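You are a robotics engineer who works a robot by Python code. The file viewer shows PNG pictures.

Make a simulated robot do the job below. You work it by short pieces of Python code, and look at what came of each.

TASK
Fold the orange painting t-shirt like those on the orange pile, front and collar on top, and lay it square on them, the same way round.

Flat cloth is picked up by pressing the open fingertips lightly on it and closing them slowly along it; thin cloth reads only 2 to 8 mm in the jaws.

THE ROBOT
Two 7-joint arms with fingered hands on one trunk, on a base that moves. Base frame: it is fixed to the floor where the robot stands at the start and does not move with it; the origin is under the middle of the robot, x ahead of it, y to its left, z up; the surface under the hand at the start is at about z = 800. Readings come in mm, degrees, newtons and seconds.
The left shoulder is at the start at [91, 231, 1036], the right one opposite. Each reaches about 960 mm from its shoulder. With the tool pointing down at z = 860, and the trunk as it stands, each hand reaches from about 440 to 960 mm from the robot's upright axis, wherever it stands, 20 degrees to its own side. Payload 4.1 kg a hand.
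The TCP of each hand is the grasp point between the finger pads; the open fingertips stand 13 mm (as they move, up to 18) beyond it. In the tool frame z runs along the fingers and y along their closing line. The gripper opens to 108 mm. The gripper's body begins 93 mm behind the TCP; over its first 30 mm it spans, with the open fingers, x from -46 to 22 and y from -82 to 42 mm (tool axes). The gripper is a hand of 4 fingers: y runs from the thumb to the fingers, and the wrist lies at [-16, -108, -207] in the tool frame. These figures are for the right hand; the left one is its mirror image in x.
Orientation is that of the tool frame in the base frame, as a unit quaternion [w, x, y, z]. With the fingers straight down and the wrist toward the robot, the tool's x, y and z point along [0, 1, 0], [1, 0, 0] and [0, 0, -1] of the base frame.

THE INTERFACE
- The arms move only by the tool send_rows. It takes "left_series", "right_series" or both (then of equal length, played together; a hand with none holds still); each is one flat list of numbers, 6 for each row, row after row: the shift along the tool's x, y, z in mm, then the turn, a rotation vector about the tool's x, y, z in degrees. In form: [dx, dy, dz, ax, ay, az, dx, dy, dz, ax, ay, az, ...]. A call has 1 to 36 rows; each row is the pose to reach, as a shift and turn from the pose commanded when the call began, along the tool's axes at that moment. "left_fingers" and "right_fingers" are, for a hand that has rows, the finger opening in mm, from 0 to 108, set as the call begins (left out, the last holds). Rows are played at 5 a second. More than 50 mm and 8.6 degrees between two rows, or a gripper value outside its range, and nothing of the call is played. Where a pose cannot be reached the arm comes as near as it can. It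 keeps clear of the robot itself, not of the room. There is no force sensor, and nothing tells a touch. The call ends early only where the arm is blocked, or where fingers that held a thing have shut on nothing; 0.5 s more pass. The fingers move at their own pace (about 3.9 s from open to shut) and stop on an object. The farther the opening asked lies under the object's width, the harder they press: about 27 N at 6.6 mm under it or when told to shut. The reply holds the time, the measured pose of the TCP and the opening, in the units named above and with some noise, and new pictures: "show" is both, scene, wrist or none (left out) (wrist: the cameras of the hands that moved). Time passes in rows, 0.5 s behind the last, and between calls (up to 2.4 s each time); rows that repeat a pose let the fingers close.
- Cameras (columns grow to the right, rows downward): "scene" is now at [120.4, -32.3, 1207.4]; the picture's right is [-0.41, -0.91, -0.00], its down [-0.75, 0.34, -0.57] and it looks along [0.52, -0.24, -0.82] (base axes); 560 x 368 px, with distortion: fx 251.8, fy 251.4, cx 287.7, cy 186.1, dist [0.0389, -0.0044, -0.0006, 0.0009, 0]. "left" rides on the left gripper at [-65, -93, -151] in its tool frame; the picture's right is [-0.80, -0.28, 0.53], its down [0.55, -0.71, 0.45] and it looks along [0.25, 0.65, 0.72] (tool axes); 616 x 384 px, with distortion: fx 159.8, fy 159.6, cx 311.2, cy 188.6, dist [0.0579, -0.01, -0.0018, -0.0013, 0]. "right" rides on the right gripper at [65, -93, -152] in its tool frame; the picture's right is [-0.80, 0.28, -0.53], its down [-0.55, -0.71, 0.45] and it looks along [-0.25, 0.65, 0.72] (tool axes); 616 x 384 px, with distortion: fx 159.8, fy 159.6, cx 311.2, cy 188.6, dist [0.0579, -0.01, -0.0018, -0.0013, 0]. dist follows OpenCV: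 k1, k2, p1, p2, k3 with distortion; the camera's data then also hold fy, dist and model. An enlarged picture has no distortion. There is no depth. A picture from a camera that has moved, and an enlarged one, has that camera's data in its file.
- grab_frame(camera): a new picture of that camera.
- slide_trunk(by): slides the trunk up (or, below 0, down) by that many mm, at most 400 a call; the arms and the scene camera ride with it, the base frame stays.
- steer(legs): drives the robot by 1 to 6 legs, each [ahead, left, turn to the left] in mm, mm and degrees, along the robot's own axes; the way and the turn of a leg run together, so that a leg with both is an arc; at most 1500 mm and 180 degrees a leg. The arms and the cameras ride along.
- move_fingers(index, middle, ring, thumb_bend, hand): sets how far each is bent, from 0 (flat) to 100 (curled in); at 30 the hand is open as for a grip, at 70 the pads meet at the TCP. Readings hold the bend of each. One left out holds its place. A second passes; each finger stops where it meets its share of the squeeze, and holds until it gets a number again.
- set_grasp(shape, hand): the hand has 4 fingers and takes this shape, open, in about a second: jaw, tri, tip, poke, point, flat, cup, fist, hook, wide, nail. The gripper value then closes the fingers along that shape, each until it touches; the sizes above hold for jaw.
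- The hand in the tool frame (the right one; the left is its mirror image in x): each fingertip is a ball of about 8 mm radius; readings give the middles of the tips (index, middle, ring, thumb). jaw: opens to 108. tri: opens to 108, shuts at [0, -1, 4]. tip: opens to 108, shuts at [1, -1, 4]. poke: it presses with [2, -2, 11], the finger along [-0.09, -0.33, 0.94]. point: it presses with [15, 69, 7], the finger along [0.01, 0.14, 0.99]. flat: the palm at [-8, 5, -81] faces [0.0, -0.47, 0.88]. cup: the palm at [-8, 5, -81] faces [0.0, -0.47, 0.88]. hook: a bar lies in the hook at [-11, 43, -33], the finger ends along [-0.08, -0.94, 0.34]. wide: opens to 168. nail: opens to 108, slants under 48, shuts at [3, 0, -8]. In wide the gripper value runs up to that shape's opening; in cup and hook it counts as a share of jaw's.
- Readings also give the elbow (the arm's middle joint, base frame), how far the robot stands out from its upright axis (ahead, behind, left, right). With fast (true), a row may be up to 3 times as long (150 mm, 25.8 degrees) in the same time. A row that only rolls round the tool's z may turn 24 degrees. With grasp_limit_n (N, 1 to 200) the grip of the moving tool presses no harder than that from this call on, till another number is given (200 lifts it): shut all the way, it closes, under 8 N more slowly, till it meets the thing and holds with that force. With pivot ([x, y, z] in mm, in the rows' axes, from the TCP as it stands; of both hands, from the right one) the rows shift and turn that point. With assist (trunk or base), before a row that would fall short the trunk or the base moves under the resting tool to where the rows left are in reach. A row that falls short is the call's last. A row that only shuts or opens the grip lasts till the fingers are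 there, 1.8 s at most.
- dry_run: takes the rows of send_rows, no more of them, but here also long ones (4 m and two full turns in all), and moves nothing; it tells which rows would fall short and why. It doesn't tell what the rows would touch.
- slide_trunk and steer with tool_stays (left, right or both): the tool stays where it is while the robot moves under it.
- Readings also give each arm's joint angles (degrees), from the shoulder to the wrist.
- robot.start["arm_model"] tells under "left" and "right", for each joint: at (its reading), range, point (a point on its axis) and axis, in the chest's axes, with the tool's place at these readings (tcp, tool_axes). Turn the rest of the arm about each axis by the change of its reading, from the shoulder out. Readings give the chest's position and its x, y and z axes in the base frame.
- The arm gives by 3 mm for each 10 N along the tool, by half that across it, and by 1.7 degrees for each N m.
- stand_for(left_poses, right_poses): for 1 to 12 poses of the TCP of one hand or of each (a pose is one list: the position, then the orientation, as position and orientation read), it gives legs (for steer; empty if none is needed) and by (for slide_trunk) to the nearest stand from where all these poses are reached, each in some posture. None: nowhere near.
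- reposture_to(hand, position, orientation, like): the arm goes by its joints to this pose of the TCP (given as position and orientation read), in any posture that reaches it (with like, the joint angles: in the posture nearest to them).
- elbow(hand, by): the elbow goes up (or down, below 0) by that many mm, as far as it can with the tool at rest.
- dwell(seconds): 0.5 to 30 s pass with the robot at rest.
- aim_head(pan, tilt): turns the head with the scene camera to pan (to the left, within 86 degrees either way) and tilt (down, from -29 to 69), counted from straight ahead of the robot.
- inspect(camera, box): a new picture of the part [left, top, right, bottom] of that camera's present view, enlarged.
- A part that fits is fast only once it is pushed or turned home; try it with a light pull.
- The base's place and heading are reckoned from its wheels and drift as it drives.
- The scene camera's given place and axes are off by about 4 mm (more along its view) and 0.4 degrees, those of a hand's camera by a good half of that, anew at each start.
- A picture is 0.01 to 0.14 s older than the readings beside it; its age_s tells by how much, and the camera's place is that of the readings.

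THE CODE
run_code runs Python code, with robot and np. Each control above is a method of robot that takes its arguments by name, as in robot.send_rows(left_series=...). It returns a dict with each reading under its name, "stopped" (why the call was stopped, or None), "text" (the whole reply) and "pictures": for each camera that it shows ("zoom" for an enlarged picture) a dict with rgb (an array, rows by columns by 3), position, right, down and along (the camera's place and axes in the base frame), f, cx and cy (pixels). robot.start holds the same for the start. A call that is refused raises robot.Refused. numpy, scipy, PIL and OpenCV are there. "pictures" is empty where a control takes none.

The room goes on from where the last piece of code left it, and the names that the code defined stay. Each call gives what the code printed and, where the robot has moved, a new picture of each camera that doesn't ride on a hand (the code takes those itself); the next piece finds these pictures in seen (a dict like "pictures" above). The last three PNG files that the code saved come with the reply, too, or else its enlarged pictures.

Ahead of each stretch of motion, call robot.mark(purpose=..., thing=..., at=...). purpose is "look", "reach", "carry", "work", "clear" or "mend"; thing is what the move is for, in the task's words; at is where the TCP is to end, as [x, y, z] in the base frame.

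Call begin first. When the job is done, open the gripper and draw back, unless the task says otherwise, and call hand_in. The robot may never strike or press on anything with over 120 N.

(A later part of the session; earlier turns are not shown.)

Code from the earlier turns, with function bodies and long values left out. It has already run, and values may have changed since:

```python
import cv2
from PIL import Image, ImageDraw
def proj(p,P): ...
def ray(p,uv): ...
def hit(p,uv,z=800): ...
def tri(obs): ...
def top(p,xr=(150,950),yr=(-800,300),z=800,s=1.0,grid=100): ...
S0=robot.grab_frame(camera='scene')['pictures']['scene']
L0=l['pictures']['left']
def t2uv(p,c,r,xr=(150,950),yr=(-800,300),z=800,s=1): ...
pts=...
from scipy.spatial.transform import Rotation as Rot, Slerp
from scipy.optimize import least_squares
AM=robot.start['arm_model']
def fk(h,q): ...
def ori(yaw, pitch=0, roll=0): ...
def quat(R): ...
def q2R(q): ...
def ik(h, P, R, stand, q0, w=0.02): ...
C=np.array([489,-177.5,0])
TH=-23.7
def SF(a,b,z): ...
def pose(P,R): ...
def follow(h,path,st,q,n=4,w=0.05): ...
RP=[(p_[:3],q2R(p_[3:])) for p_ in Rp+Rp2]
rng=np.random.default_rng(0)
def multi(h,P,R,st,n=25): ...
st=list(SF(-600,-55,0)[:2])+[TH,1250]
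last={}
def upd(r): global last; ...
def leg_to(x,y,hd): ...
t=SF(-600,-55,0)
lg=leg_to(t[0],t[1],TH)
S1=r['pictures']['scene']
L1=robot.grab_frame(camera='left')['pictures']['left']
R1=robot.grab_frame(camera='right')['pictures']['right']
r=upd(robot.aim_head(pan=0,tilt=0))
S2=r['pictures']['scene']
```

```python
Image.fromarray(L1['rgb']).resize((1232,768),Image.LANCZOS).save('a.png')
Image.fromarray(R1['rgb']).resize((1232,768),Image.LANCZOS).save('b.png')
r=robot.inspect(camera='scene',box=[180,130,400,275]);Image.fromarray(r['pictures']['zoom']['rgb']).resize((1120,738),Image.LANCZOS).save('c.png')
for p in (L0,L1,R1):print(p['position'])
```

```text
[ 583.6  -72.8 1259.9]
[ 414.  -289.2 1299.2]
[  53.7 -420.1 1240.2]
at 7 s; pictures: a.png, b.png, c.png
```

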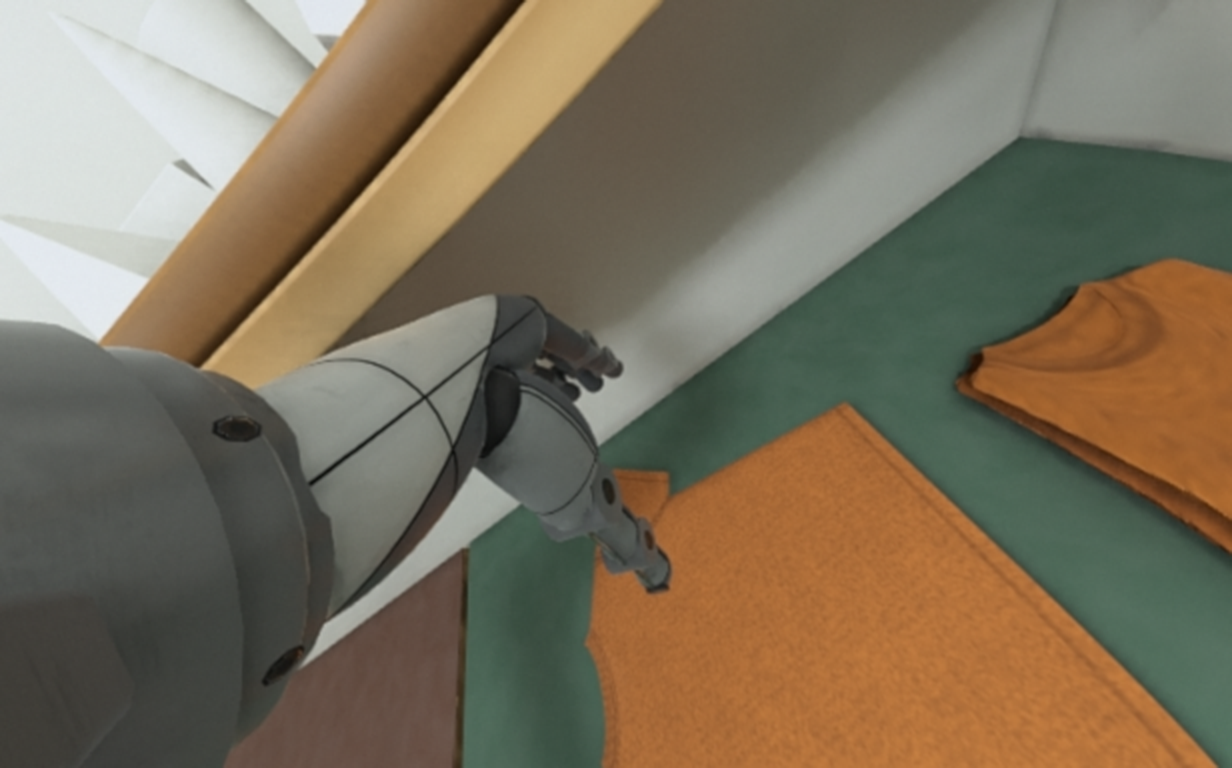

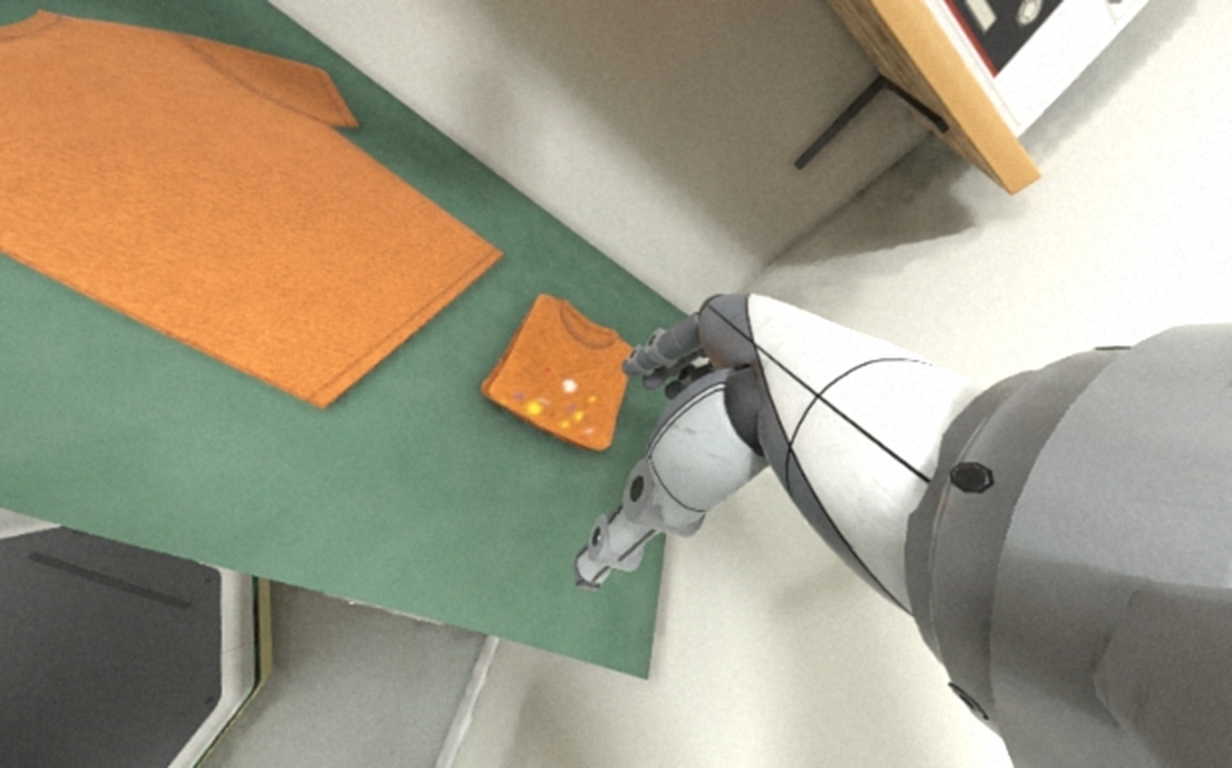

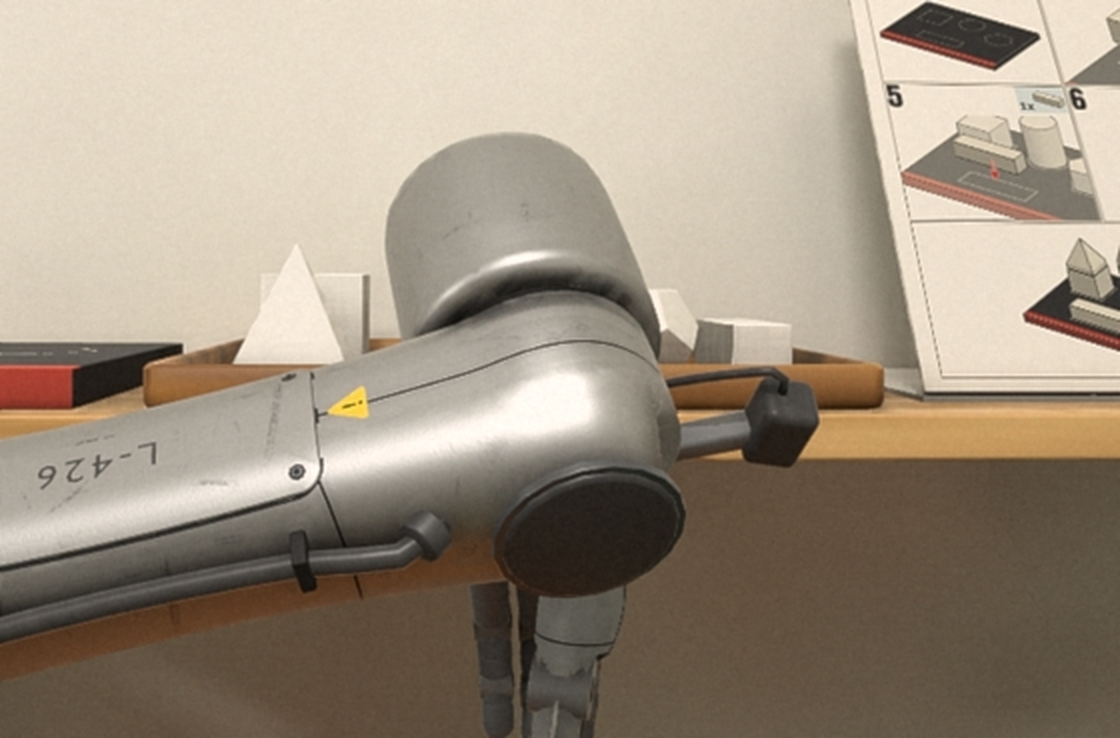

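```python
def fitline(obs,x0):
    def f(x):
        n=np.array([np.cos(np.radians(x[2])),np.sin(np.radians(x[2])),0]);t=np.array([-n[1],n[0],0]);P=n*x[0]+[0,0,x[1]]
        out=[]
        for p,uv in obs:
            d=ray(p,uv);m=np.cross(d,t);m/=np.linalg.norm(m);out.append((P-p['position'])@m)
        return out
    s=least_squares(f,x0);return s.x.round(1),np.round(s.fun,1)
print('shelf low edge',fitline([(S2,(14,222)),(S2,(150,221)),(S2,(400,220)),(S2,(555,219.5)),(L1,(331,0)),(L1,(250,84)),(L1,(175,165)),(R1,(505,96)),(R1,(435,3))],[650,1270,-20]))
print('shelf top edge',fitline([(S2,(14,212)),(S2,(400,210.5)),(S2,(555,210.5)),(L1,(262,0)),(L1,(102,182)),(R1,(520,88)),(R1,(461,0))],[650,1290,-20]))
print('wall foot',fitline([(S1,(50,65)),(S1,(428,26)),(L1,(510,69)),(L1,(302,221)),(R1,(135,0)),(R1,(345,156))],[870,800,-20]))
n20=np.array([np.cos(np.radians(-20)),np.sin(np.radians(-20)),0]);t20=np.array([-n20[1],n20[0],0])
for uv in [(428,26),(555,175),(0,317),(555,203)]:
    X=hit(S1,uv);print(uv,X.round(),round(X@n20),round(X@t20))
for uv in [(324,339),(332,268)]:
    X=hit(R1,uv);print(uv,X.round(),round(X@n20),round(X@t20))
for k in('left_position','right_position','left_elbow','right_elbow'):
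    X=np.array(last[k]);print(k,round(X@n20),round(X@t20),X[2])
print('pile',[ (round(hit(S1,uv,832)@n20),round(hit(S1,uv,832)@t20)) for uv in [(358,73),(424,63),(467,116),(393,130)]])
```

```text
shelf low edge (array([ 619.1, 1279.5,  -22.9]), array([-1. , -0.3,  0.1, -1.3,  0.8, -0.4,  1.8, -0.8,  1.1]))
shelf top edge (array([ 635.7, 1298.9,  -23.4]), array([-0.1,  0.1, -0.3,  0.5,  0.1,  0.3, -0.6]))
wall foot (array([865.6, 810.5, -20.1]), array([ -1.8,   9. ,   1.1,  -0.6,   3.2, -10.9]))
(428, 26) [ 571. -962.  800.] 865 -709
(555, 175) [ -10. -709.  800.] 233 -669
(0, 317) [307. 319. 800.] 179 404
(555, 203) [ -48. -641.  800.] 174 -619
(324, 339) [ -70. -728.  800.] 183 -708
(332, 268) [  82. -779.  800.] 344 -704
left_position 590 -73 1152.8
right_position 283 -448 1088.6
left_elbow 383 262 1233.0
right_elbow -35 -644 1118.0
pile [(629, -362), (630, -559), (411, -556), (407, -367)]
at 7 s; pictures: none, as the robot has not moved
```

```python
for z in (0,80):
    print([ (round(hit(R1,uv,z)@n20),round(hit(R1,uv,z)@t20)) for uv in [(247,319),(221,383)]])
def cur(h): return np.array(last[h+'_position'],float),q2R(last[h+'_orientation'])
cmd={h:cur(h) for h in('left','right')}
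def rows_of(h,poses,base=None):
    P0,R0_=base or cmd[h];out=[]
    for P,R in poses:
        out+=list(R0_.T@(np.array(P)-P0))+list(np.degrees(Rot.from_matrix(R0_.T@R).as_rotvec()))
    return [float(v) for v in out]
from scipy.interpolate import PchipInterpolator
def spline(keys,n,ease=True,ts=None):
    Ps=np.array([k[0] for k in keys],float);Rs=Rot.from_matrix([k[1] for k in keys])
    if ts is None:
        d=np.maximum(np.linalg.norm(np.diff(Ps,axis=0),axis=1),5*np.degrees((Rs[:-1].inv()*Rs[1:]).magnitude()))+1e-3
        ts=np.r_[0,np.cumsum(d)]
    ts=np.array(ts,float);ts=ts/ts[-1]
    u=np.linspace(0,1,n+1)[1:]
    if ease:u=0.5*u+0.5*(0.5-0.5*np.cos(np.pi*u))
    u=np.clip(u,0,1)
    f=PchipInterpolator(ts,Ps,axis=0);sl=Slerp(ts,Rs)
    return [(f(t),sl(t).as_matrix()) for t in u]
def stand(): 
    c=last['chest position'];s=last['robot x, y, heading'];return [s[0],s[1],s[2],c[2]]
def world(h,q,st):
    p,Rq,pts=fk(h,q);Rb=Rot.from_euler('z',st[2],degrees=True).as_matrix();o=np.array([st[0],st[1],st[3]])
    return Rb@(p+[4,0,0])+o,Rb@Rq,(pts+[4,0,0])@Rb.T+o
def spheres(h,q,st):
    P,R,pts=world(h,q,st);s=1 if h=='right' else -1;S=[]
    for t in np.linspace(0.4,1,4):S.append((pts[1]+(pts[3]-pts[1])*t,68,'upper'))
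    W=P+R@[-16*s,-108,-207]
    for t in np.linspace(0.2,1,5):S.append((pts[3]+(pts[4]-pts[3])*t,55,'fore'))
    for t in np.linspace(0.2,1,5):S.append((pts[4]+(pts[5]-pts[4])*t,50,'fore'))
    S.append((P+R@[-16*s,-140,-250],55,'wrist'));S.append((W,55,'wrist'))
    S.append((P+R@[-13*s,-60,-140],45,'hand'));S.append((P+R@[-13*s,-5,-95],45,'hand'));S.append((P+R@[-13*s,30,-55],38,'knuckle'))
    S.append((P+R@[65*s,-93,-152],25,'cam'))
    return S
def clear(h,q,st):
    best={}
    for c,r_,nm in spheres(h,q,st):
        n=c@n20;t=c@t20;z=c[2]
        d={'side':t+708-r_,'back':865-n-r_,'shelf':np.hypot(max(0,615-n),max(0,1275-z))-r_,'table':np.hypot(max(0,175-n),max(0,z-800))-r_}
        for k,v in d.items():
            if k not in best or v<best[k][0]:best[k]=(int(v),nm)
    return best
for h in('left','right'):print(h,clear(h,last[h+'_joint angles'],stand()))
pl=spline([cmd['left'],(cmd['left'][0]+[5,15,-100],ori(TH)),(SF(235,118,900),ori(TH))],14)
pr=spline([cmd['right'],(SF(140,-232,900),ori(TH))],14)
r=robot.dry_run(left_series=rows_of('left',pl),right_series=rows_of('right',pr));print(r)
```

```text
[(152, -742), (-86, -737)]
[(155, -718), (-68, -714)]
left {'side': (556, 'cam'), 'back': (213, 'knuckle'), 'shelf': (0, 'hand'), 'table': (285, 'upper')}
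right {'side': (-3, 'upper'), 'back': (518, 'knuckle'), 'shelf': (293, 'knuckle'), 'table': (290, 'upper')}
{'stopped': None, 'text': 'every row is in reach\nleft fingertips at the last pose, as now bent (base frame): [[803.0, -196.0, 897.0], [812.0, -179.0, 897.0], [819.0, -162.0, 901.0], [698.0, -132.0, 899.0]]\nright fingertips at the last pose, as now bent (base frame): [[583.0, -461.0, 898.0], [576.0, -479.0, 898.0], [569.0, -495.0, 902.0], [465.0, -427.0, 900.0]]', 'every row is in reach': '', 'left fingertips at the last pose, as now bent (base frame)': [[803.0, -196.0, 897.0], [812.0, -179.0, 897.0], [819.0, -162.0, 901.0], [698.0, -132.0, 899.0]], 'right fingertips at the last pose, as now bent (base frame)': [[583.0, -461.0, 898.0], [576.0, -479.0, 898.0], [569.0, -495.0, 902.0], [465.0, -427.0, 900.0]], 'pictures': {}}
at 7 s; pictures: scene
```

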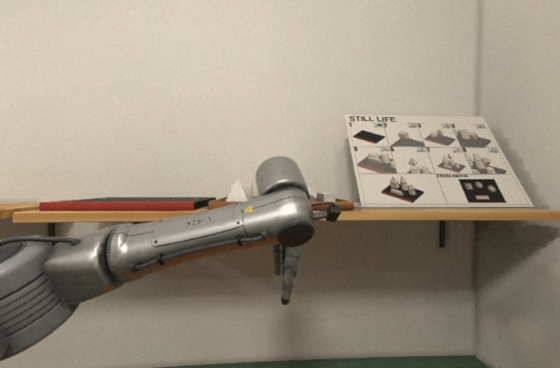

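```python
qR=np.array(last['right_joint angles']);qL=np.array(last['left_joint angles'])
for cz in (1074,1250):
  st=stand();st[3]=cz
  for tgt in (SF(120,-232,930),SF(20,-232,1000)):
    for like in ([50,32,-60,90,26,-62,60],[50,32,-45,75,-147,59,-147]):
        q1,e1,e2=ik('right',tgt,ori(TH),st,np.array(like,float),0.02)
        print(cz,tgt.round(),q1.round(),round(e1),round(e2))
        P0=world('right',qR,st)[0];mn={};dev=0;zmin=1e9
        for t in np.linspace(0.05,1,20):
            q=qR+(q1-qR)*t;P=world('right',q,st)[0];d=(tgt-P0)/np.linalg.norm(tgt-P0)
            dev=max(dev,np.linalg.norm(np.cross(P-P0,d)));zmin=min(zmin,P[2])
            for k,v in clear('right',q,st).items():
                if k not in mn or v[0]<mn[k][0]:mn[k]=v+(round(t,2),)
        print('   dev',round(dev),'zmin',round(zmin),mn)
```

```text
1074 [ 506. -438.  930.] [ 64.  47. -48. 106.  48. -90.  61.] 0 0
   dev 341 zmin 930 {'side': (-5, 'upper', np.float64(0.05)), 'back': (148, 'knuckle', np.float64(0.9)), 'shelf': (-8, 'knuckle', np.float64(0.7)), 'table': (115, 'upper', np.float64(0.7))}
1074 [ 506. -438.  930.] [  65.   46.  -35.   87. -130.   89. -140.] 0 0
   dev 97 zmin 930 {'side': (-5, 'upper', np.float64(0.05)), 'back': (172, 'knuckle', np.float64(1.0)), 'shelf': (106, 'wrist', np.float64(1.0)), 'table': (118, 'upper', np.float64(0.65))}
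1074 [ 414. -398. 1000.] [  67.   55.  -43.  125.   59. -101.   72.] 0 0
   dev 351 zmin 1000 {'side': (-5, 'upper', np.float64(0.1)), 'back': (240, 'knuckle', np.float64(0.85)), 'shelf': (20, 'knuckle', np.float64(0.75)), 'table': (150, 'upper', np.float64(0.65))}
1074 [ 414. -398. 1000.] [  68.   53.  -32.  105. -121.  101. -130.] 0 0
   dev 71 zmin 998 {'side': (-5, 'upper', np.float64(0.1)), 'back': (272, 'knuckle', np.float64(1.0)), 'shelf': (154, 'wrist', np.float64(1.0)), 'table': (149, 'upper', np.float64(0.65))}
1250 [ 506. -438.  930.] [ 50.  42. -55. 100.  32. -75.  63.] 0 0
   dev 302 zmin 930 {'side': (-6, 'upper', np.float64(0.1)), 'back': (143, 'knuckle', np.float64(0.85)), 'shelf': (-38, 'knuckle', np.float64(0.7)), 'table': (147, 'knuckle', np.float64(1.0))}
1250 [ 506. -438.  930.] [  51.   41.  -39.   86. -141.   74. -139.] 0 0
   dev 116 zmin 930 {'side': (-6, 'upper', np.float64(0.1)), 'back': (172, 'knuckle', np.float64(1.0)), 'shelf': (105, 'wrist', np.float64(0.95)), 'table': (147, 'knuckle', np.float64(1.0))}
1250 [ 414. -398. 1000.] [ 49.  50. -52. 124.  36. -90.  72.] 0 0
   dev 291 zmin 1000 {'side': (-5, 'upper', np.float64(0.1)), 'back': (232, 'knuckle', np.float64(0.85)), 'shelf': (-2, 'knuckle', np.float64(0.8)), 'table': (217, 'knuckle', np.float64(1.0))}
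1250 [ 414. -398. 1000.] [  50.   50.  -36.  109. -136.   89. -128.] 0 0
   dev 87 zmin 1000 {'side': (-5, 'upper', np.float64(0.1)), 'back': (272, 'knuckle', np.float64(1.0)), 'shelf': (147, 'hand', np.float64(0.75)), 'table': (217, 'knuckle', np.float64(1.0))}
at 7 s; pictures: none, as the robot has not moved
```

```python
def best_ik(h,P,R,st,flip=None,n=20):
    s=multi(h,P,R,st,n)
    if flip is not None: s=[x for x in s if (x[0][5]>0)==flip]
    s=[x for x in s if x[0][2]<30]
    s.sort(key=lambda x:-x[2]);return [(list(map(int,x[0])),int(x[2]),{k:v[0] for k,v in clear(h,x[0],st).items()}) for x in s[:1]]
for bb,dh in((-55,0),(100,-20),(250,-40)):
  st=list(SF(-580,bb,0)[:2])+[TH+dh,1250];print('stand',bb,dh)
  for nm,h,P,R in(('R pick','right',SF(-70,10,815),ori(TH-90)),('R pick tilt','right',SF(-70,10,815),ori(TH-90,-20)),('R up','right',SF(-100,60,1070),ori(TH-70)),('L pick','left',SF(70,10,815),ori(TH-90)),('L up','left',SF(40,120,1070),ori(TH-70))):
    print(nm,best_ik(h,P,R,st,flip=(h=='right')))
st=list(SF(-600,-55,0)[:2])+[TH,1250]
for nm,h,P,R in(('R hem','right',SF(-70,-235,815),ori(TH+90)),('R hem mid','right',SF(-70,0,1020),ori(TH+90)),('R hem end','right',SF(-70,225,825),ori(TH+90)),('L hem','left',SF(70,-235,815),ori(TH-90)),('L hem mid','left',SF(70,0,1020),ori(TH-90)),('L hem end','left',SF(70,225,825),ori(TH-90))):
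    print(nm,best_ik(h,P,R,st,flip=(h=='right')))
for i,(P,R) in enumerate(RP):print(i,best_ik('right',P,R,st,True))
```

```text
stand -55 0
R pick [([90, -1, -112, 59, -83, 90, -14], 22, {'side': 432, 'back': 317, 'shelf': 152, 'table': 34})]
R pick tilt [([84, 13, -102, 75, -93, 77, -10], 36, {'side': 393, 'back': 323, 'shelf': 149, 'table': 14})]
R up [([119, 8, -102, 78, -72, 97, -26], 18, {'side': 437, 'back': 376, 'shelf': 135, 'table': 287})]
L pick [([66, 38, -81, 82, 105, -43, -48], 59, {'side': 641, 'back': 196, 'shelf': 157, 'table': 30})]
L up [([101, 68, -102, 111, 119, -34, -22], 33, {'side': 757, 'back': 237, 'shelf': 6, 'table': 289})]
stand 100 -20
R pick [([87, -2, -104, 63, -100, 93, -25], 21, {'side': 516, 'back': 319, 'shelf': 198, 'table': 32})]
R pick tilt [([81, 12, -96, 74, -102, 81, -27], 34, {'side': 418, 'back': 319, 'shelf': 194, 'table': 16})]
R up [([122, 9, -101, 87, -79, 90, -36], 25, {'side': 532, 'back': 379, 'shelf': 139, 'table': 283})]
L pick [([43, 43, -54, 94, 73, -54, -23], 50, {'side': 653, 'back': 193, 'shelf': 158, 'table': 25})]
L up [([36, 46, -12, 126, 70, -94, 6], 18, {'side': 757, 'back': 241, 'shelf': 10, 'table': 194})]
stand 250 -40
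R pick [([79, -5, -89, 57, -126, 97, -48], 18, {'side': 569, 'back': 318, 'shelf': 217, 'table': 30})]
R pick tilt [([76, 5, -84, 62, -115, 84, -55], 28, {'side': 507, 'back': 322, 'shelf': 196, 'table': 16})]
R up [([122, 8, -99, 85, -88, 84, -52], 31, {'side': 586, 'back': 379, 'shelf': 139, 'table': 285})]
L pick [([32, 45, -40, 97, 61, -56, -10], 47, {'side': 641, 'back': 196, 'shelf': 154, 'table': 33})]
L up [([28, 51, -6, 131, 63, -95, 20], 13, {'side': 758, 'back': 241, 'shelf': 7, 'table': 190})]
R hem [([42, 55, -62, 86, -76, 52, 111], 58, {'side': 98, 'back': 362, 'shelf': 213, 'table': 34})]
R hem mid [([100, 42, -110, 97, -43, 27, 132], 37, {'side': 254, 'back': 351, 'shelf': 103, 'table': 233})]
R hem end [([86, -1, -115, 53, -31, 23, 123], 22, {'side': 429, 'back': 335, 'shelf': 180, 'table': 44})]
L hem [([72, 2, -73, 45, 99, -49, -46], 25, {'side': 401, 'back': 208, 'shelf': 154, 'table': 34})]
L hem mid [([78, 45, -69, 90, 109, -59, -36], 54, {'side': 632, 'back': 196, 'shelf': -53, 'table': 241})]
L hem end [([45, 44, -39, 72, 94, -76, -69], 39, {'side': 862, 'back': 180, 'shelf': 140, 'table': 45})]
0 [([82, 37, -112, 61, -111, 29, -113], 35, {'side': 247, 'back': 129, 'shelf': 134, 'table': 31})]
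1 [([76, 50, -89, 86, -128, 50, -110], 36, {'side': 168, 'back': 193, 'shelf': 154, 'table': 98})]
2 []
3 [([75, 51, -110, 131, -160, 75, -61], 4, {'side': 157, 'back': 458, 'shelf': 249, 'table': 31})]
4 [([86, 56, -108, 126, -146, 65, -69], 18, {'side': 151, 'back': 392, 'shelf': 228, 'table': 97})]
5 [([78, 51, -101, 93, -111, 50, -111], 46, {'side': 164, 'back': 305, 'shelf': 187, 'table': 31})]
at 7 s; pictures: none, as the robot has not moved
```

```python
def sim(h,poses,st=None,q=None,w=0.05,verbose=False):
    st=st or stand();q=np.array(last[h+'_joint angles'] if q is None else q,float);mn={};em=0
    for i,(P,R) in enumerate(poses):
        q,e1,e2=ik(h,P,R,st,q,w);em=max(em,e1+4*e2);c=clear(h,q,st)
        if verbose:print(i,q.round(),round(e1+4*e2),{k:v[0] for k,v in c.items()})
        for k,v in c.items():
            if k not in mn or v[0]<mn[k][0]:mn[k]=v+(i,)
    return q,round(em),mn
pr=spline([cmd['right'],(SF(-60,-250,900),ori(TH))],10)
qA,em,mn=sim('right',pr,verbose=True)
st=stand();st[3]=1250
q=qA
for cz in np.linspace(1074,1250,6):
    s_=stand();s_[3]=cz;q,e1,e2=ik('right',*pr[-1],s_,q,0.05);print(cz,q.round(),round(e1),clear('right',q,s_)['side'])
qB=q
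tgt=SF(130,-232,890)
q1,e1,e2=ik('right',tgt,ori(TH),st,np.array([50,32,-60,90,26,-62,60.]),0.02);print(q1.round())
P0=world('right',qB,st)[0]
for t in np.linspace(0,1,11):
    q=qB+(q1-qB)*t;P=world('right',q,st)[0];print(round(t,1),round(P@n20),round(P@t20),round(P[2]),{k:v[0] for k,v in clear('right',q,st).items()})
print(sim('left',pl,verbose=True))
```

```text
0 [  -3.   95.   42.  121.  -85.   90. -146.] 0 {'side': -1, 'back': 505, 'shelf': 288, 'table': 293}
1 [  -3.   99.   37.  123.  -85.   83. -143.] 0 {'side': 2, 'back': 491, 'shelf': 283, 'table': 277}
2 [  -6.  106.   32.  124.  -86.   73. -138.] 0 {'side': 13, 'back': 474, 'shelf': 279, 'table': 257}
3 [ -13.  116.   30.  125.  -86.   61. -132.] 0 {'side': 38, 'back': 454, 'shelf': 276, 'table': 235}
4 [ -21.  127.   31.  125.  -88.   50. -125.] 0 {'side': 71, 'back': 434, 'shelf': 272, 'table': 211}
5 [ -29.  136.   34.  123.  -91.   43. -116.] 0 {'side': 107, 'back': 413, 'shelf': 271, 'table': 187}
6 [ -35.  144.   37.  122.  -95.   39. -108.] 0 {'side': 141, 'back': 394, 'shelf': 273, 'table': 164}
7 [ -49.  144.   51.  119. -101.   45. -103.] 0 {'side': 134, 'back': 377, 'shelf': 277, 'table': 144}
8 [ -63.  144.   67.  117. -106.   52. -102.] 2 {'side': 122, 'back': 364, 'shelf': 274, 'table': 129}
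9 [ -63.  144.   65.  117. -107.   49. -102.] 24 {'side': 122, 'back': 360, 'shelf': 276, 'table': 123}
1074.0 [ -63.  144.   65.  117. -107.   49. -102.] 14 (122, 'upper')
1109.2 [ -63.  144.   61.  119. -112.   43.  -97.] 27 (121, 'upper')
1144.4 [ -63.  144.   56.  120. -117.   39.  -93.] 43 (119, 'upper')
1179.6 [ -63.  144.   52.  121. -123.   35.  -88.] 63 (118, 'upper')
1214.8 [ -63.  144.   48.  122. -128.   31.  -84.] 85 (116, 'upper')
1250.0 [ -63.  144.   45.  122. -133.   29.  -79.] 109 (115, 'upper')
[ 49.  40. -57.  94.  30. -71.  63.]
0.0 401 -303 981 {'side': 115, 'back': 396, 'shelf': 253, 'table': 195}
0.1 419 -329 1046 {'side': 79, 'back': 394, 'shelf': 224, 'table': 243}
0.2 450 -358 1128 {'side': 47, 'back': 389, 'shelf': 191, 'table': 291}
0.3 480 -415 1212 {'side': 21, 'back': 377, 'shelf': 154, 'table': 338}
0.4 498 -501 1267 {'side': 2, 'back': 361, 'shelf': 124, 'table': 374}
0.5 509 -591 1265 {'side': -5, 'back': 340, 'shelf': 101, 'table': 367}
0.6 530 -646 1202 {'side': 0, 'back': 308, 'shelf': 88, 'table': 297}
0.7 570 -635 1101 {'side': 19, 'back': 261, 'shelf': 113, 'table': 234}
0.8 616 -547 1001 {'side': 56, 'back': 207, 'shelf': 162, 'table': 205}
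0.9 644 -402 928 {'side': 109, 'back': 167, 'shelf': 163, 'table': 152}
1.0 635 -239 890 {'side': 176, 'back': 162, 'shelf': 126, 'table': 107}
0 [102.  38. -63.  97.  71. -95.  78.] 0 {'side': 553, 'back': 208, 'shelf': 10, 'table': 280}
1 [100.  39. -64.  99.  70. -94.  79.] 0 {'side': 556, 'back': 208, 'shelf': 29, 'table': 274}
2 [ 98.  39. -65. 101.  68. -94.  80.] 0 {'side': 559, 'back': 207, 'shelf': 53, 'table': 268}
3 [ 96.  40. -66. 103.  67. -93.  82.] 0 {'side': 564, 'back': 206, 'shelf': 67, 'table': 262}
4 [ 93.  41. -67. 105.  65. -91.  82.] 0 {'side': 571, 'back': 205, 'shelf': 79, 'table': 254}
5 [ 91.  41. -68. 106.  63. -90.  82.] 0 {'side': 582, 'back': 198, 'shelf': 80, 'table': 230}
6 [ 88.  43. -69. 105.  61. -87.  81.] 0 {'side': 597, 'back': 185, 'shelf': 80, 'table': 206}
7 [ 86.  44. -70. 104.  59. -84.  79.] 0 {'side': 614, 'back': 167, 'shelf': 81, 'table': 184}
8 [ 84.  45. -71. 101.  57. -80.  76.] 0 {'side': 634, 'back': 144, 'shelf': 73, 'table': 165}
9 [ 82.  45. -72.  97.  57. -77.  72.] 0 {'side': 655, 'back': 120, 'shelf': 66, 'table': 148}
10 [ 81.  45. -72.  92.  57. -73.  68.] 0 {'side': 676, 'back': 95, 'shelf': 63, 'table': 136}
11 [ 81.  45. -72.  87.  57. -70.  64.] 0 {'side': 696, 'back': 71, 'shelf': 63, 'table': 127}
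12 [ 80.  44. -72.  82.  58. -67.  60.] 0 {'side': 713, 'back': 50, 'shelf': 66, 'table': 120}
13 [ 80.  44. -72.  78.  60. -65.  57.] 0 {'side': 727, 'back': 33, 'shelf': 69, 'table': 117}
(array([ 80.18043517,  43.77235886, -72.38026003,  77.5179746 ,
        59.54321842, -65.22268122,  56.72932114]), 0, {'side': (553, 'cam', 0), 'back': (33, 'knuckle', 13), 'shelf': (10, 'hand', 0), 'table': (117, 'knuckle', 13)})
at 7 s; pictures: none, as the robot has not moved
```

```python
def jpath(h,qa,qb,st,n=20):
    P0=world(h,qa,st)[0];P1=world(h,qb,st)[0];mn={};dev=0;zmin=1e9
    for t in np.linspace(0,1,n+1)[1:]:
        q=qa+(qb-qa)*t;P=world(h,q,st)[0];d=P1-P0;u=np.clip((P-P0)@d/(d@d+1e-6),0,1)
        dev=max(dev,np.linalg.norm(P-P0-u*d));zmin=min(zmin,P[2])
        for k,v in clear(h,q,st).items():
            if k not in mn or v[0]<mn[k][0]:mn[k]=v+(round(float(t),2),)
    return round(dev),round(zmin),mn
st0=stand();st1=stand();st1[3]=1250
for tgt,pit in ((SF(0,-232,900),0),(SF(60,-200,900),10),(SF(120,-232,900),0)):
  for like in ([50,20,-15,90,-150,90,-150],[60,30,-35,90,-135,90,-140]):
    qa,e1,e2=ik('right',tgt,ori(TH,pit),st0,np.array(like,float),0.03)
    print(tgt.round(),qa.round(),round(e1),jpath('right',qR,qa,st0))
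    # trunk rides up, then flip
    for like2 in ([50,32,-60,90,26,-62,60],[42,22,-35,90,16,-70,40]):
        qb,e1,e2=ik('right',SF(140,-232,890),ori(TH),st1,np.array(like2,float),0.03)
        print('     flip',qb.round(),jpath('right',qa,qb,st1))
```

```text
[ 396. -390.  900.] [  45.   35.  -11.  115. -145.  112. -144.] 0 (109, 899, {'side': (-6, 'upper', 0.1), 'back': (292, 'knuckle', 1.0), 'shelf': (220, 'wrist', 1.0), 'table': (20, 'upper', 0.95)})
     flip [ 50.  39. -57.  92.  30. -70.  62.] (326, 890, {'side': (182, 'upper', 0.95), 'back': (118, 'knuckle', 0.9), 'shelf': (-19, 'knuckle', 0.65), 'table': (107, 'knuckle', 1.0)})
     flip [ 39.  24. -34.  89.  18. -79.  42.] (334, 890, {'side': (189, 'upper', 0.05), 'back': (111, 'knuckle', 0.85), 'shelf': (-38, 'knuckle', 0.65), 'table': (107, 'knuckle', 1.0)})
[ 396. -390.  900.] [  53.   48.  -27.  113. -132.  101. -130.] 0 (84, 900, {'side': (-5, 'upper', 0.1), 'back': (292, 'knuckle', 1.0), 'shelf': (220, 'wrist', 1.0), 'table': (91, 'upper', 0.85)})
     flip [ 50.  39. -57.  92.  30. -70.  62.] (304, 890, {'side': (133, 'upper', 0.05), 'back': (118, 'knuckle', 0.9), 'shelf': (-17, 'knuckle', 0.65), 'table': (107, 'knuckle', 1.0)})
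     flip [ 39.  24. -34.  89.  18. -79.  42.] (327, 890, {'side': (135, 'upper', 0.05), 'back': (109, 'knuckle', 0.85), 'shelf': (-38, 'knuckle', 0.65), 'table': (107, 'knuckle', 1.0)})
[ 464. -385.  900.] [  47.   31.  -14.  111. -155.  101. -146.] 0 (128, 895, {'side': (-6, 'upper', 0.1), 'back': (240, 'knuckle', 1.0), 'shelf': (214, 'wrist', 1.0), 'table': (12, 'upper', 0.9)})
     flip [ 50.  39. -57.  92.  30. -70.  62.] (315, 890, {'side': (182, 'upper', 1.0), 'back': (118, 'knuckle', 0.9), 'shelf': (-25, 'knuckle', 0.65), 'table': (107, 'knuckle', 1.0)})
     flip [ 39.  24. -34.  89.  18. -79.  42.] (319, 890, {'side': (213, 'upper', 0.05), 'back': (110, 'knuckle', 0.85), 'shelf': (-38, 'knuckle', 0.65), 'table': (107, 'knuckle', 1.0)})
[ 464. -385.  900.] [  55.   44.  -30.  109. -144.   93. -131.] 0 (105, 900, {'side': (-5, 'upper', 0.05), 'back': (240, 'knuckle', 1.0), 'shelf': (213, 'wrist', 0.95), 'table': (80, 'upper', 0.8)})
     flip [ 50.  39. -57.  92.  30. -70.  62.] (290, 890, {'side': (158, 'upper', 0.05), 'back': (117, 'knuckle', 0.85), 'shelf': (-10, 'knuckle', 0.65), 'table': (107, 'knuckle', 1.0)})
     flip [ 39.  24. -34.  89.  18. -79.  42.] (311, 890, {'side': (161, 'upper', 0.05), 'back': (108, 'knuckle', 0.85), 'shelf': (-38, 'knuckle', 0.6), 'table': (107, 'knuckle', 1.0)})
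[ 506. -438.  900.] [  53.   31.  -13.   90. -149.   99. -154.] 0 (133, 900, {'side': (-6, 'upper', 0.1), 'back': (172, 'knuckle', 1.0), 'shelf': (125, 'wrist', 1.0), 'table': (42, 'upper', 0.8)})
     flip [ 50.  39. -57.  92.  30. -70.  62.] (318, 890, {'side': (182, 'upper', 1.0), 'back': (103, 'knuckle', 0.85), 'shelf': (-38, 'knuckle', 0.55), 'table': (107, 'knuckle', 1.0)})
     flip [ 39.  24. -34.  89.  18. -79.  42.] (317, 890, {'side': (219, 'upper', 0.05), 'back': (98, 'knuckle', 0.85), 'shelf': (-45, 'hand', 0.6), 'table': (107, 'knuckle', 1.0)})
[ 506. -438.  900.] [  60.   42.  -30.   88. -136.   90. -143.] 0 (107, 900, {'side': (-5, 'upper', 0.05), 'back': (172, 'knuckle', 1.0), 'shelf': (125, 'wrist', 1.0), 'table': (94, 'upper', 0.7)})
     flip [ 50.  39. -57.  92.  30. -70.  62.] (290, 890, {'side': (172, 'upper', 0.05), 'back': (102, 'knuckle', 0.85), 'shelf': (-17, 'knuckle', 0.55), 'table': (107, 'knuckle', 1.0)})
     flip [ 39.  24. -34.  89.  18. -79.  42.] (305, 890, {'side': (175, 'upper', 0.05), 'back': (95, 'knuckle', 0.8), 'shelf': (-40, 'hand', 0.55), 'table': (107, 'knuckle', 1.0)})
at 7 s; pictures: none, as the robot has not moved
```

```python
tiplog=[]
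def go(L=None,R=None,lf=None,rf=None,show=None,**kw):
    a={}
    if L is not None:a['left_series']=rows_of('left',L)
    if R is not None:a['right_series']=rows_of('right',R)
    if lf is not None:a['left_fingers']=lf
    if rf is not None:a['right_fingers']=rf
    if show:a['show']=show
    r=upd(robot.send_rows(**a,**kw))
    for h,X in(('left',L),('right',R)):
        if X is not None:
            cmd[h]=(np.array(X[-1][0],float),X[-1][1]);P,Rm=cur(h)
            err=P-cmd[h][0]
            print(h,'pos',P.round(1),'err',err.round(1),'ang',round(np.degrees(Rot.from_matrix(Rm.T@cmd[h][1]).magnitude()),1),'w',last[h+'_gripper_width'],'q',np.round(last[h+'_joint angles']).astype(int),'chest',last['chest position'][2])
            tiplog.append((h,last[h+'_gripper_width'],last[h+'_fingertips']))
            if r.get('stopped'):cmd[h]=cur(h)
    if r.get('stopped'):print(r['text']);raise RuntimeError('stopped')
    return r
def dry(L=None,R=None,**kw):
    a={}
    if L is not None:a['left_series']=rows_of('left',L)
    if R is not None:a['right_series']=rows_of('right',R)
    t=robot.dry_run(**a,**kw)['text'];print('\n'.join(x for x in t.split('\n') if 'fingertips at' not in x));return t.startswith('every row')
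def sync():
    for h in('left','right'):cmd[h]=cur(h)
def chk(r):
    upd(r)
    if r.get('stopped'):print(r['text']);raise RuntimeError('stopped')
    return r
robot.mark(purpose='reach',thing='far sleeve of the orange t-shirt',at=[float(v) for v in SF(245,115,900)])
pl=spline([cmd['left'],(cmd['left'][0]+[0,5,-100],ori(TH)),(SF(215,60,915),ori(TH))],12)
if dry(L=pl):
    r=go(L=pl,lf=52)
    print(last['left_fingertips'],clear('left',last['left_joint angles'],stand()))
    r=chk(robot.steer(legs=[[0,55,0]]));sync();print(r['text'])
```

```text
every row is in reach
left pos [ 709.2 -208.4  916. ] err [-0.8  0.6  1. ] ang 0.3 w 51.4 q [ 82  42 -72  83  58 -71  63] chest 1072.0
[[-7.9, 33.0, 5.1], [9.6, 32.3, 4.1], [26.4, 33.7, -0.8], [3.2, -34.8, 2.9]] {'side': (675, 'cam'), 'back': (62, 'knuckle'), 'shelf': (51, 'wrist'), 'table': (138, 'knuckle')}
clock: 11.4
left_position: [732.8, -156.5, 915.8]
left_orientation: [-0.001, 0.839, 0.544, 0.0]
left_gripper_width: 51.4
left_shape: jaw
left_bend: [51.0, 51.0, 51.0, 51.0]
left_fingertips: [[-7.9, 33.0, 5.1], [9.6, 32.3, 4.1], [26.4, 33.7, -0.8], [3.2, -34.8, 2.9]]
left_joint angles: [82.3, 41.9, -71.7, 83.4, 57.8, -70.7, 63.3]
left_elbow: [503.0, 218.0, 1093.0]
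right_position: [135.4, -464.5, 1089.4]
right_orientation: [0.001, 0.839, 0.545, -0.001]
right_gripper_width: 107.9
right_shape: jaw
right_bend: [30.0, 30.0, 30.0, 30.0]
right_fingertips: [[8.8, 61.0, 3.7], [-9.7, 62.1, 3.9], [-27.4, 61.7, -0.1], [-8.0, -60.2, 1.7]]
right_joint angles: [-1.9, 93.5, 45.9, 119.9, -84.0, 94.3, -148.2]
right_elbow: [-231.0, -540.0, 1118.0]
trunk travel left (down, up): [-579.0, 361.0]
robot x, y, heading: [-59.9, 60.1, -24.1]
stands out: [880.0, 290.0, 440.0, 690.0]
chest position: [-55.6, 60.5, 1072.1]
chest axes: [[0.9129, -0.4082, -0.0036], [0.4082, 0.9129, 0.0], [0.0033, -0.0015, 1.0]]
head pan, tilt: [0.0, 0.1]
at 11 s; pictures: scene
```

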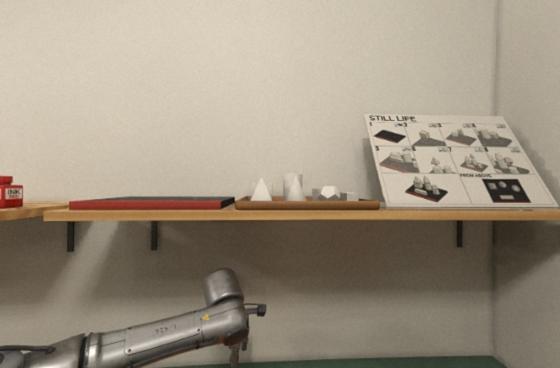

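```python
st0=stand();qR=np.array(last['right_joint angles'])
tgt=SF(135,-228,900)
qa,e1,e2=ik('right',tgt,ori(TH),st0,np.array([66,42,-45,85,-128,80,-138.]),0.03)
print(qa.round(),e1,jpath('right',qR,qa,st0))
robot.mark(purpose='reach',thing='far hem corner of the orange t-shirt',at=[float(v) for v in tgt])
r=chk(robot.reposture_to(hand='right',position=[float(v) for v in tgt],orientation=quat(ori(TH)),like=[float(v) for v in qa]));sync()
print(r['text'])
r=upd(robot.aim_head(pan=-5,tilt=52));S3=r['pictures']['scene']
L2=robot.grab_frame(camera='left')['pictures']['left'];R2=robot.grab_frame(camera='right')['pictures']['right']
Image.fromarray(np.vstack([L2['rgb'],R2['rgb']])).save('c.png')
def topS(p,ar=(-320,340),br=(-330,330),z=802,s=1.5,grid=50):
    As=np.arange(ar[1],ar[0],-1/s);Bs=np.arange(br[1],br[0],-1/s)
    A,B=np.meshgrid(As,Bs,indexing='ij');t=np.radians(TH)
    X=C[0]+A*np.cos(t)-B*np.sin(t);Y=C[1]+A*np.sin(t)+B*np.cos(t)
    uv=np.nan_to_num(proj(p,np.stack([X,Y,np.full_like(X,z)],-1)).astype(np.float32),nan=-10)
    im=Image.fromarray(cv2.remap(p['rgb'],uv[...,0],uv[...,1],cv2.INTER_CUBIC));d=ImageDraw.Draw(im,'RGBA')
    if grid:
      for x in range(int(np.ceil(ar[0]/grid))*grid,int(ar[1])+1,grid):
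        r=(ar[1]-x)*s;d.line([(0,r),(im.size[0],r)],fill=(255,255,255,60));d.text((2,r),str(x),fill=(255,255,0,255))
      for y in range(int(np.ceil(br[0]/grid))*grid,int(br[1])+1,grid):
        c=(br[1]-y)*s;d.line([(c,0),(c,im.size[1])],fill=(255,255,255,60));d.text((c+2,2),str(y),fill=(255,255,0,255))
    return im
def toS(P):
    t=np.radians(TH);d=np.array(P,float)-C;return np.array([d[0]*np.cos(t)+d[1]*np.sin(t),-d[0]*np.sin(t)+d[1]*np.cos(t),d[2]])
topS(L2).save('a.png');topS(R2).save('b.png')
```

```text
[  64.   52.  -41.   84. -125.   79. -143.] 0.0017821750788134256 (81, 900, {'side': (50, 'upper', 0.1), 'back': (157, 'knuckle', 1.0), 'shelf': (115, 'wrist', 1.0), 'table': (117, 'knuckle', 1.0)})
clock: 14.6
left_position: [732.5, -157.7, 915.9]
left_orientation: [-0.001, 0.839, 0.544, 0.0]
left_gripper_width: 51.4
left_shape: jaw
left_bend: [51.0, 51.0, 51.0, 51.0]
left_fingertips: [[-7.9, 33.0, 5.1], [9.6, 32.3, 4.1], [26.4, 33.7, -0.8], [3.2, -34.8, 2.9]]
left_joint angles: [82.4, 42.1, -71.7, 83.8, 57.8, -70.9, 63.5]
left_elbow: [504.0, 219.0, 1093.0]
right_position: [521.2, -440.1, 900.3]
right_orientation: [0.001, 0.837, 0.547, 0.0]
right_gripper_width: 107.9
right_shape: jaw
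right_bend: [30.0, 30.0, 30.0, 30.0]
right_fingertips: [[8.8, 61.0, 3.7], [-9.7, 62.1, 3.9], [-27.4, 61.7, -0.1], [-8.0, -60.2, 1.7]]
right_joint angles: [64.2, 52.4, -40.0, 85.5, -125.1, 79.9, -142.6]
right_elbow: [108.0, -524.0, 1030.0]
trunk travel left (down, up): [-579.0, 361.0]
robot x, y, heading: [-59.9, 60.1, -24.1]
stands out: [880.0, 290.0, 440.0, 550.0]
chest position: [-54.3, 59.3, 1071.8]
chest axes: [[0.9127, -0.4085, -0.0052], [0.4085, 0.9127, 0.0005], [0.0045, -0.0026, 1.0]]
head pan, tilt: [0.0, 0.1]
at 16 s; pictures: scene, c.png, a.png, b.png
```

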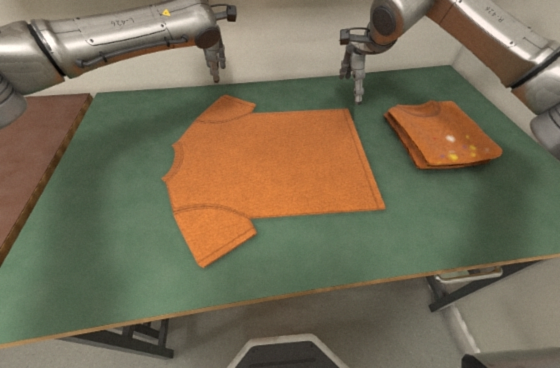

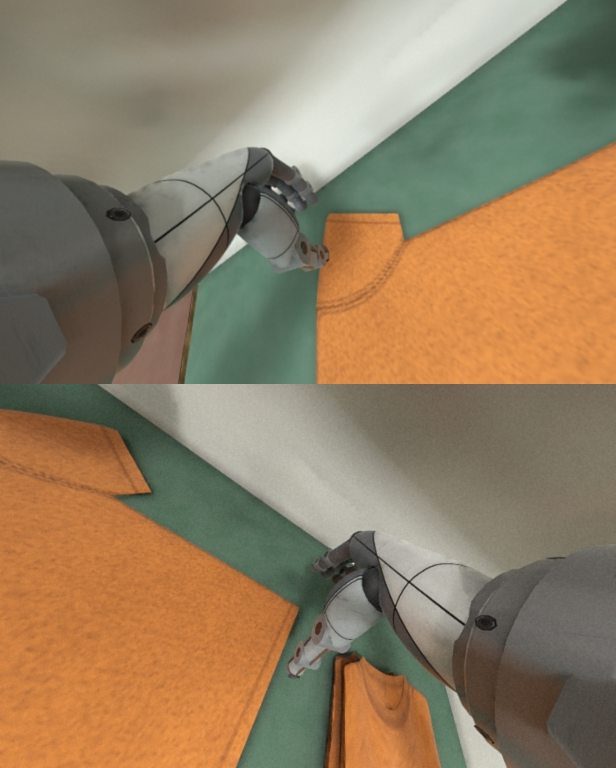

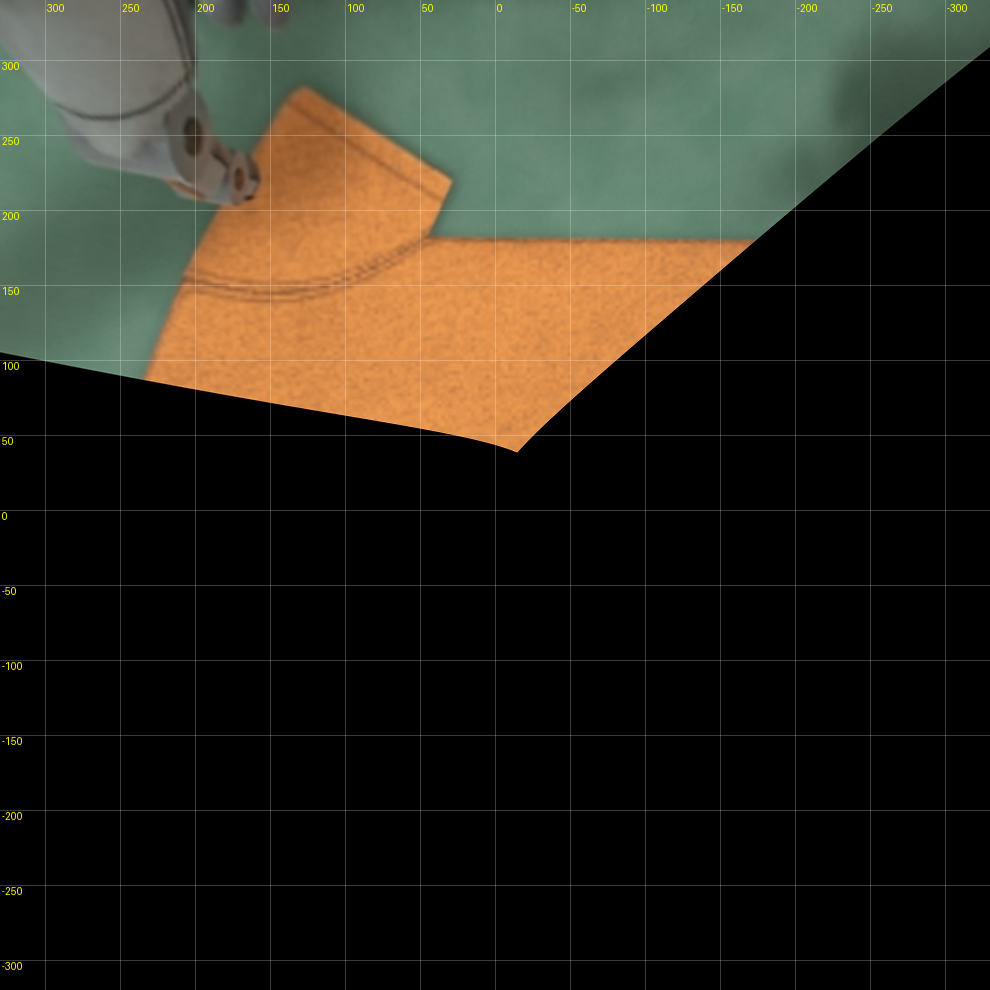

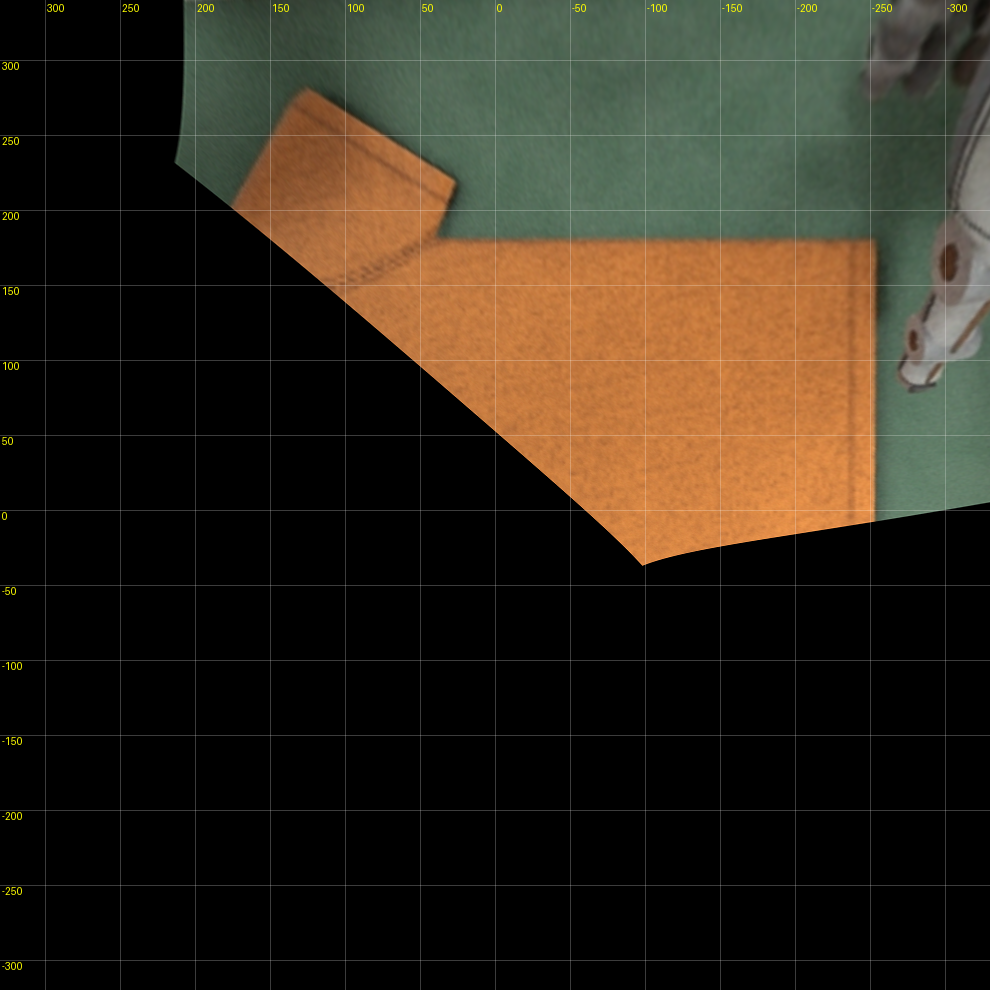

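```python
def s2uv(p,c,r,ar=(-320,340),br=(-330,330),z=802,s=1.5): return proj(p,SF(ar[1]-r/s,br[1]-c/s,z))
OB=[]
for k,o in pts.items():
    for p,q in o: OB.append((k,'scene' if p is S0 else 'left' if p is L0 else 'right',p,t2uv(p,*q)))
for k,q in {'far sleeve top':(483,132),'far sleeve low':(548,233),'far pit':(521,266),'collar far':(272,292),'collar near':(222,401),'hem far':(790,390),'hem near':(636,728),'near sleeve top':(240,662),'near sleeve low':(362,645),'near pit':(363,606),'white':(944,636),'pile collar r':(1044,484)}.items():OB.append((k,'scene',S1,t2uv(S1,*q)))
for k,q in {'near sleeve top':(240,664),'near sleeve low':(362,647),'near pit':(363,607)}.items():OB.append((k,'scene',S0,t2uv(S0,*q)))
for k,q in {'far sleeve top':(305,86),'far sleeve low':(452,181),'far pit':(429,237)}.items():OB.append((k,'left',L2,s2uv(L2,*q)))
for k,q in {'far sleeve top':(307,88),'far sleeve low':(456,182),'far pit':(437,239),'hem far':(876,239)}.items():OB.append((k,'right',R2,s2uv(R2,*q)))
for k,q in {'hem far':(502,255),'hem near':(323,408),'white':(569,386),'far sleeve low':(358,125)}.items():OB.append((k,'right',R1,np.array(q)/2-0.25))
OB.append(('hem far','left',L1,np.array((846,402))/2-0.25))
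names=sorted({o[0] for o in OB});cams=['scene','left','right']
def fix(p,e):
    M=np.array([p['right'],p['down'],p['along']]).T;M2=M@Rot.from_rotvec(np.radians(e[3:])).as_matrix()
    return {**p,'position':p['position']+M@e[:3],'right':M2[:,0],'down':M2[:,1],'along':M2[:,2]}
flat=[n for n in names if n not in('white','red','pile collar r','pile bottom')]
X0=np.array([hit(*[(o[2],o[3]) for o in OB if o[0]==n][0],803 if n in flat else 830) for n in names])
def f(x):
    E=x[:18].reshape(3,6);zt=x[18];X=x[19:].reshape(-1,3);out=[]
    for k,c,p,uv in OB: out+=list((proj(fix(p,E[cams.index(c)]),X[names.index(k)])-uv)/0.6)
    out+=list(E[0]/[3,3,5,.4,.4,.4])+list(E[1]/[2,2,3,.25,.25,.25])+list(E[2]/[2,2,3,.25,.25,.25])
    out+=[(X[names.index(n),2]-zt)/1.0 for n in flat]
    return np.array(out)
s=least_squares(f,np.r_[np.zeros(18),803,X0.ravel()],loss='soft_l1')
E=dict(zip(cams,s.x[:18].reshape(3,6)));print({k:v.round(2) for k,v in E.items()},s.x[18],np.sqrt(np.mean(s.fun**2)))
for n,X in zip(names,s.x[19:].reshape(-1,3)):print(n,toS(X).round(1))
def F(p,c):return fix(p,E[c])
z=robot.inspect(camera='scene',box=[370,85,520,183])['pictures']['zoom']
im1=topS(F(z,'scene'),ar=(-150,220),br=(-650,-280),z=833,s=2)
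im2=topS(F(R1,'right'),ar=(-150,220),br=(-650,-280),z=833,s=2)
Image.fromarray(np.hstack([np.array(im1),np.array(im2)])).save('a.png')
topS(F(S3,'scene')).save('b.png')
Zpile=z
```

```text
{'scene': array([-0.58, -0.56,  5.44, -0.22, -0.14, -0.29]), 'left': array([ 0.23, -0.31, -0.1 ,  0.17,  0.03, -0.14]), 'right': array([-0.95, -1.85, -0.87, -0.03, -0.19,  0.37])} 804.6526435837148 0.5137293523117897
collar far [ 57.8 251.2 804.7]
collar near [-55.8 254.  803.8]
far pit [181.7  41.5 804.4]
far sleeve low [219.4  28.5 805.2]
far sleeve top [281.7 126.6 805.6]
hem far [ 178.2 -249.3  804.5]
hem near [-184.1 -247.5  804.5]
near pit [-183.5   46.   804.6]
near sleeve low [-219.2   31.1  804.6]
near sleeve top [-282.9  133.4  804.6]
pile bottom [ -82.8 -359.   811.1]
pile collar r [ 162.1 -491.5  826.2]
red [ -10.2 -417.4  836.5]
white [ -11.7 -458.7  833.7]
at 16 s; pictures: a.png, b.png
```

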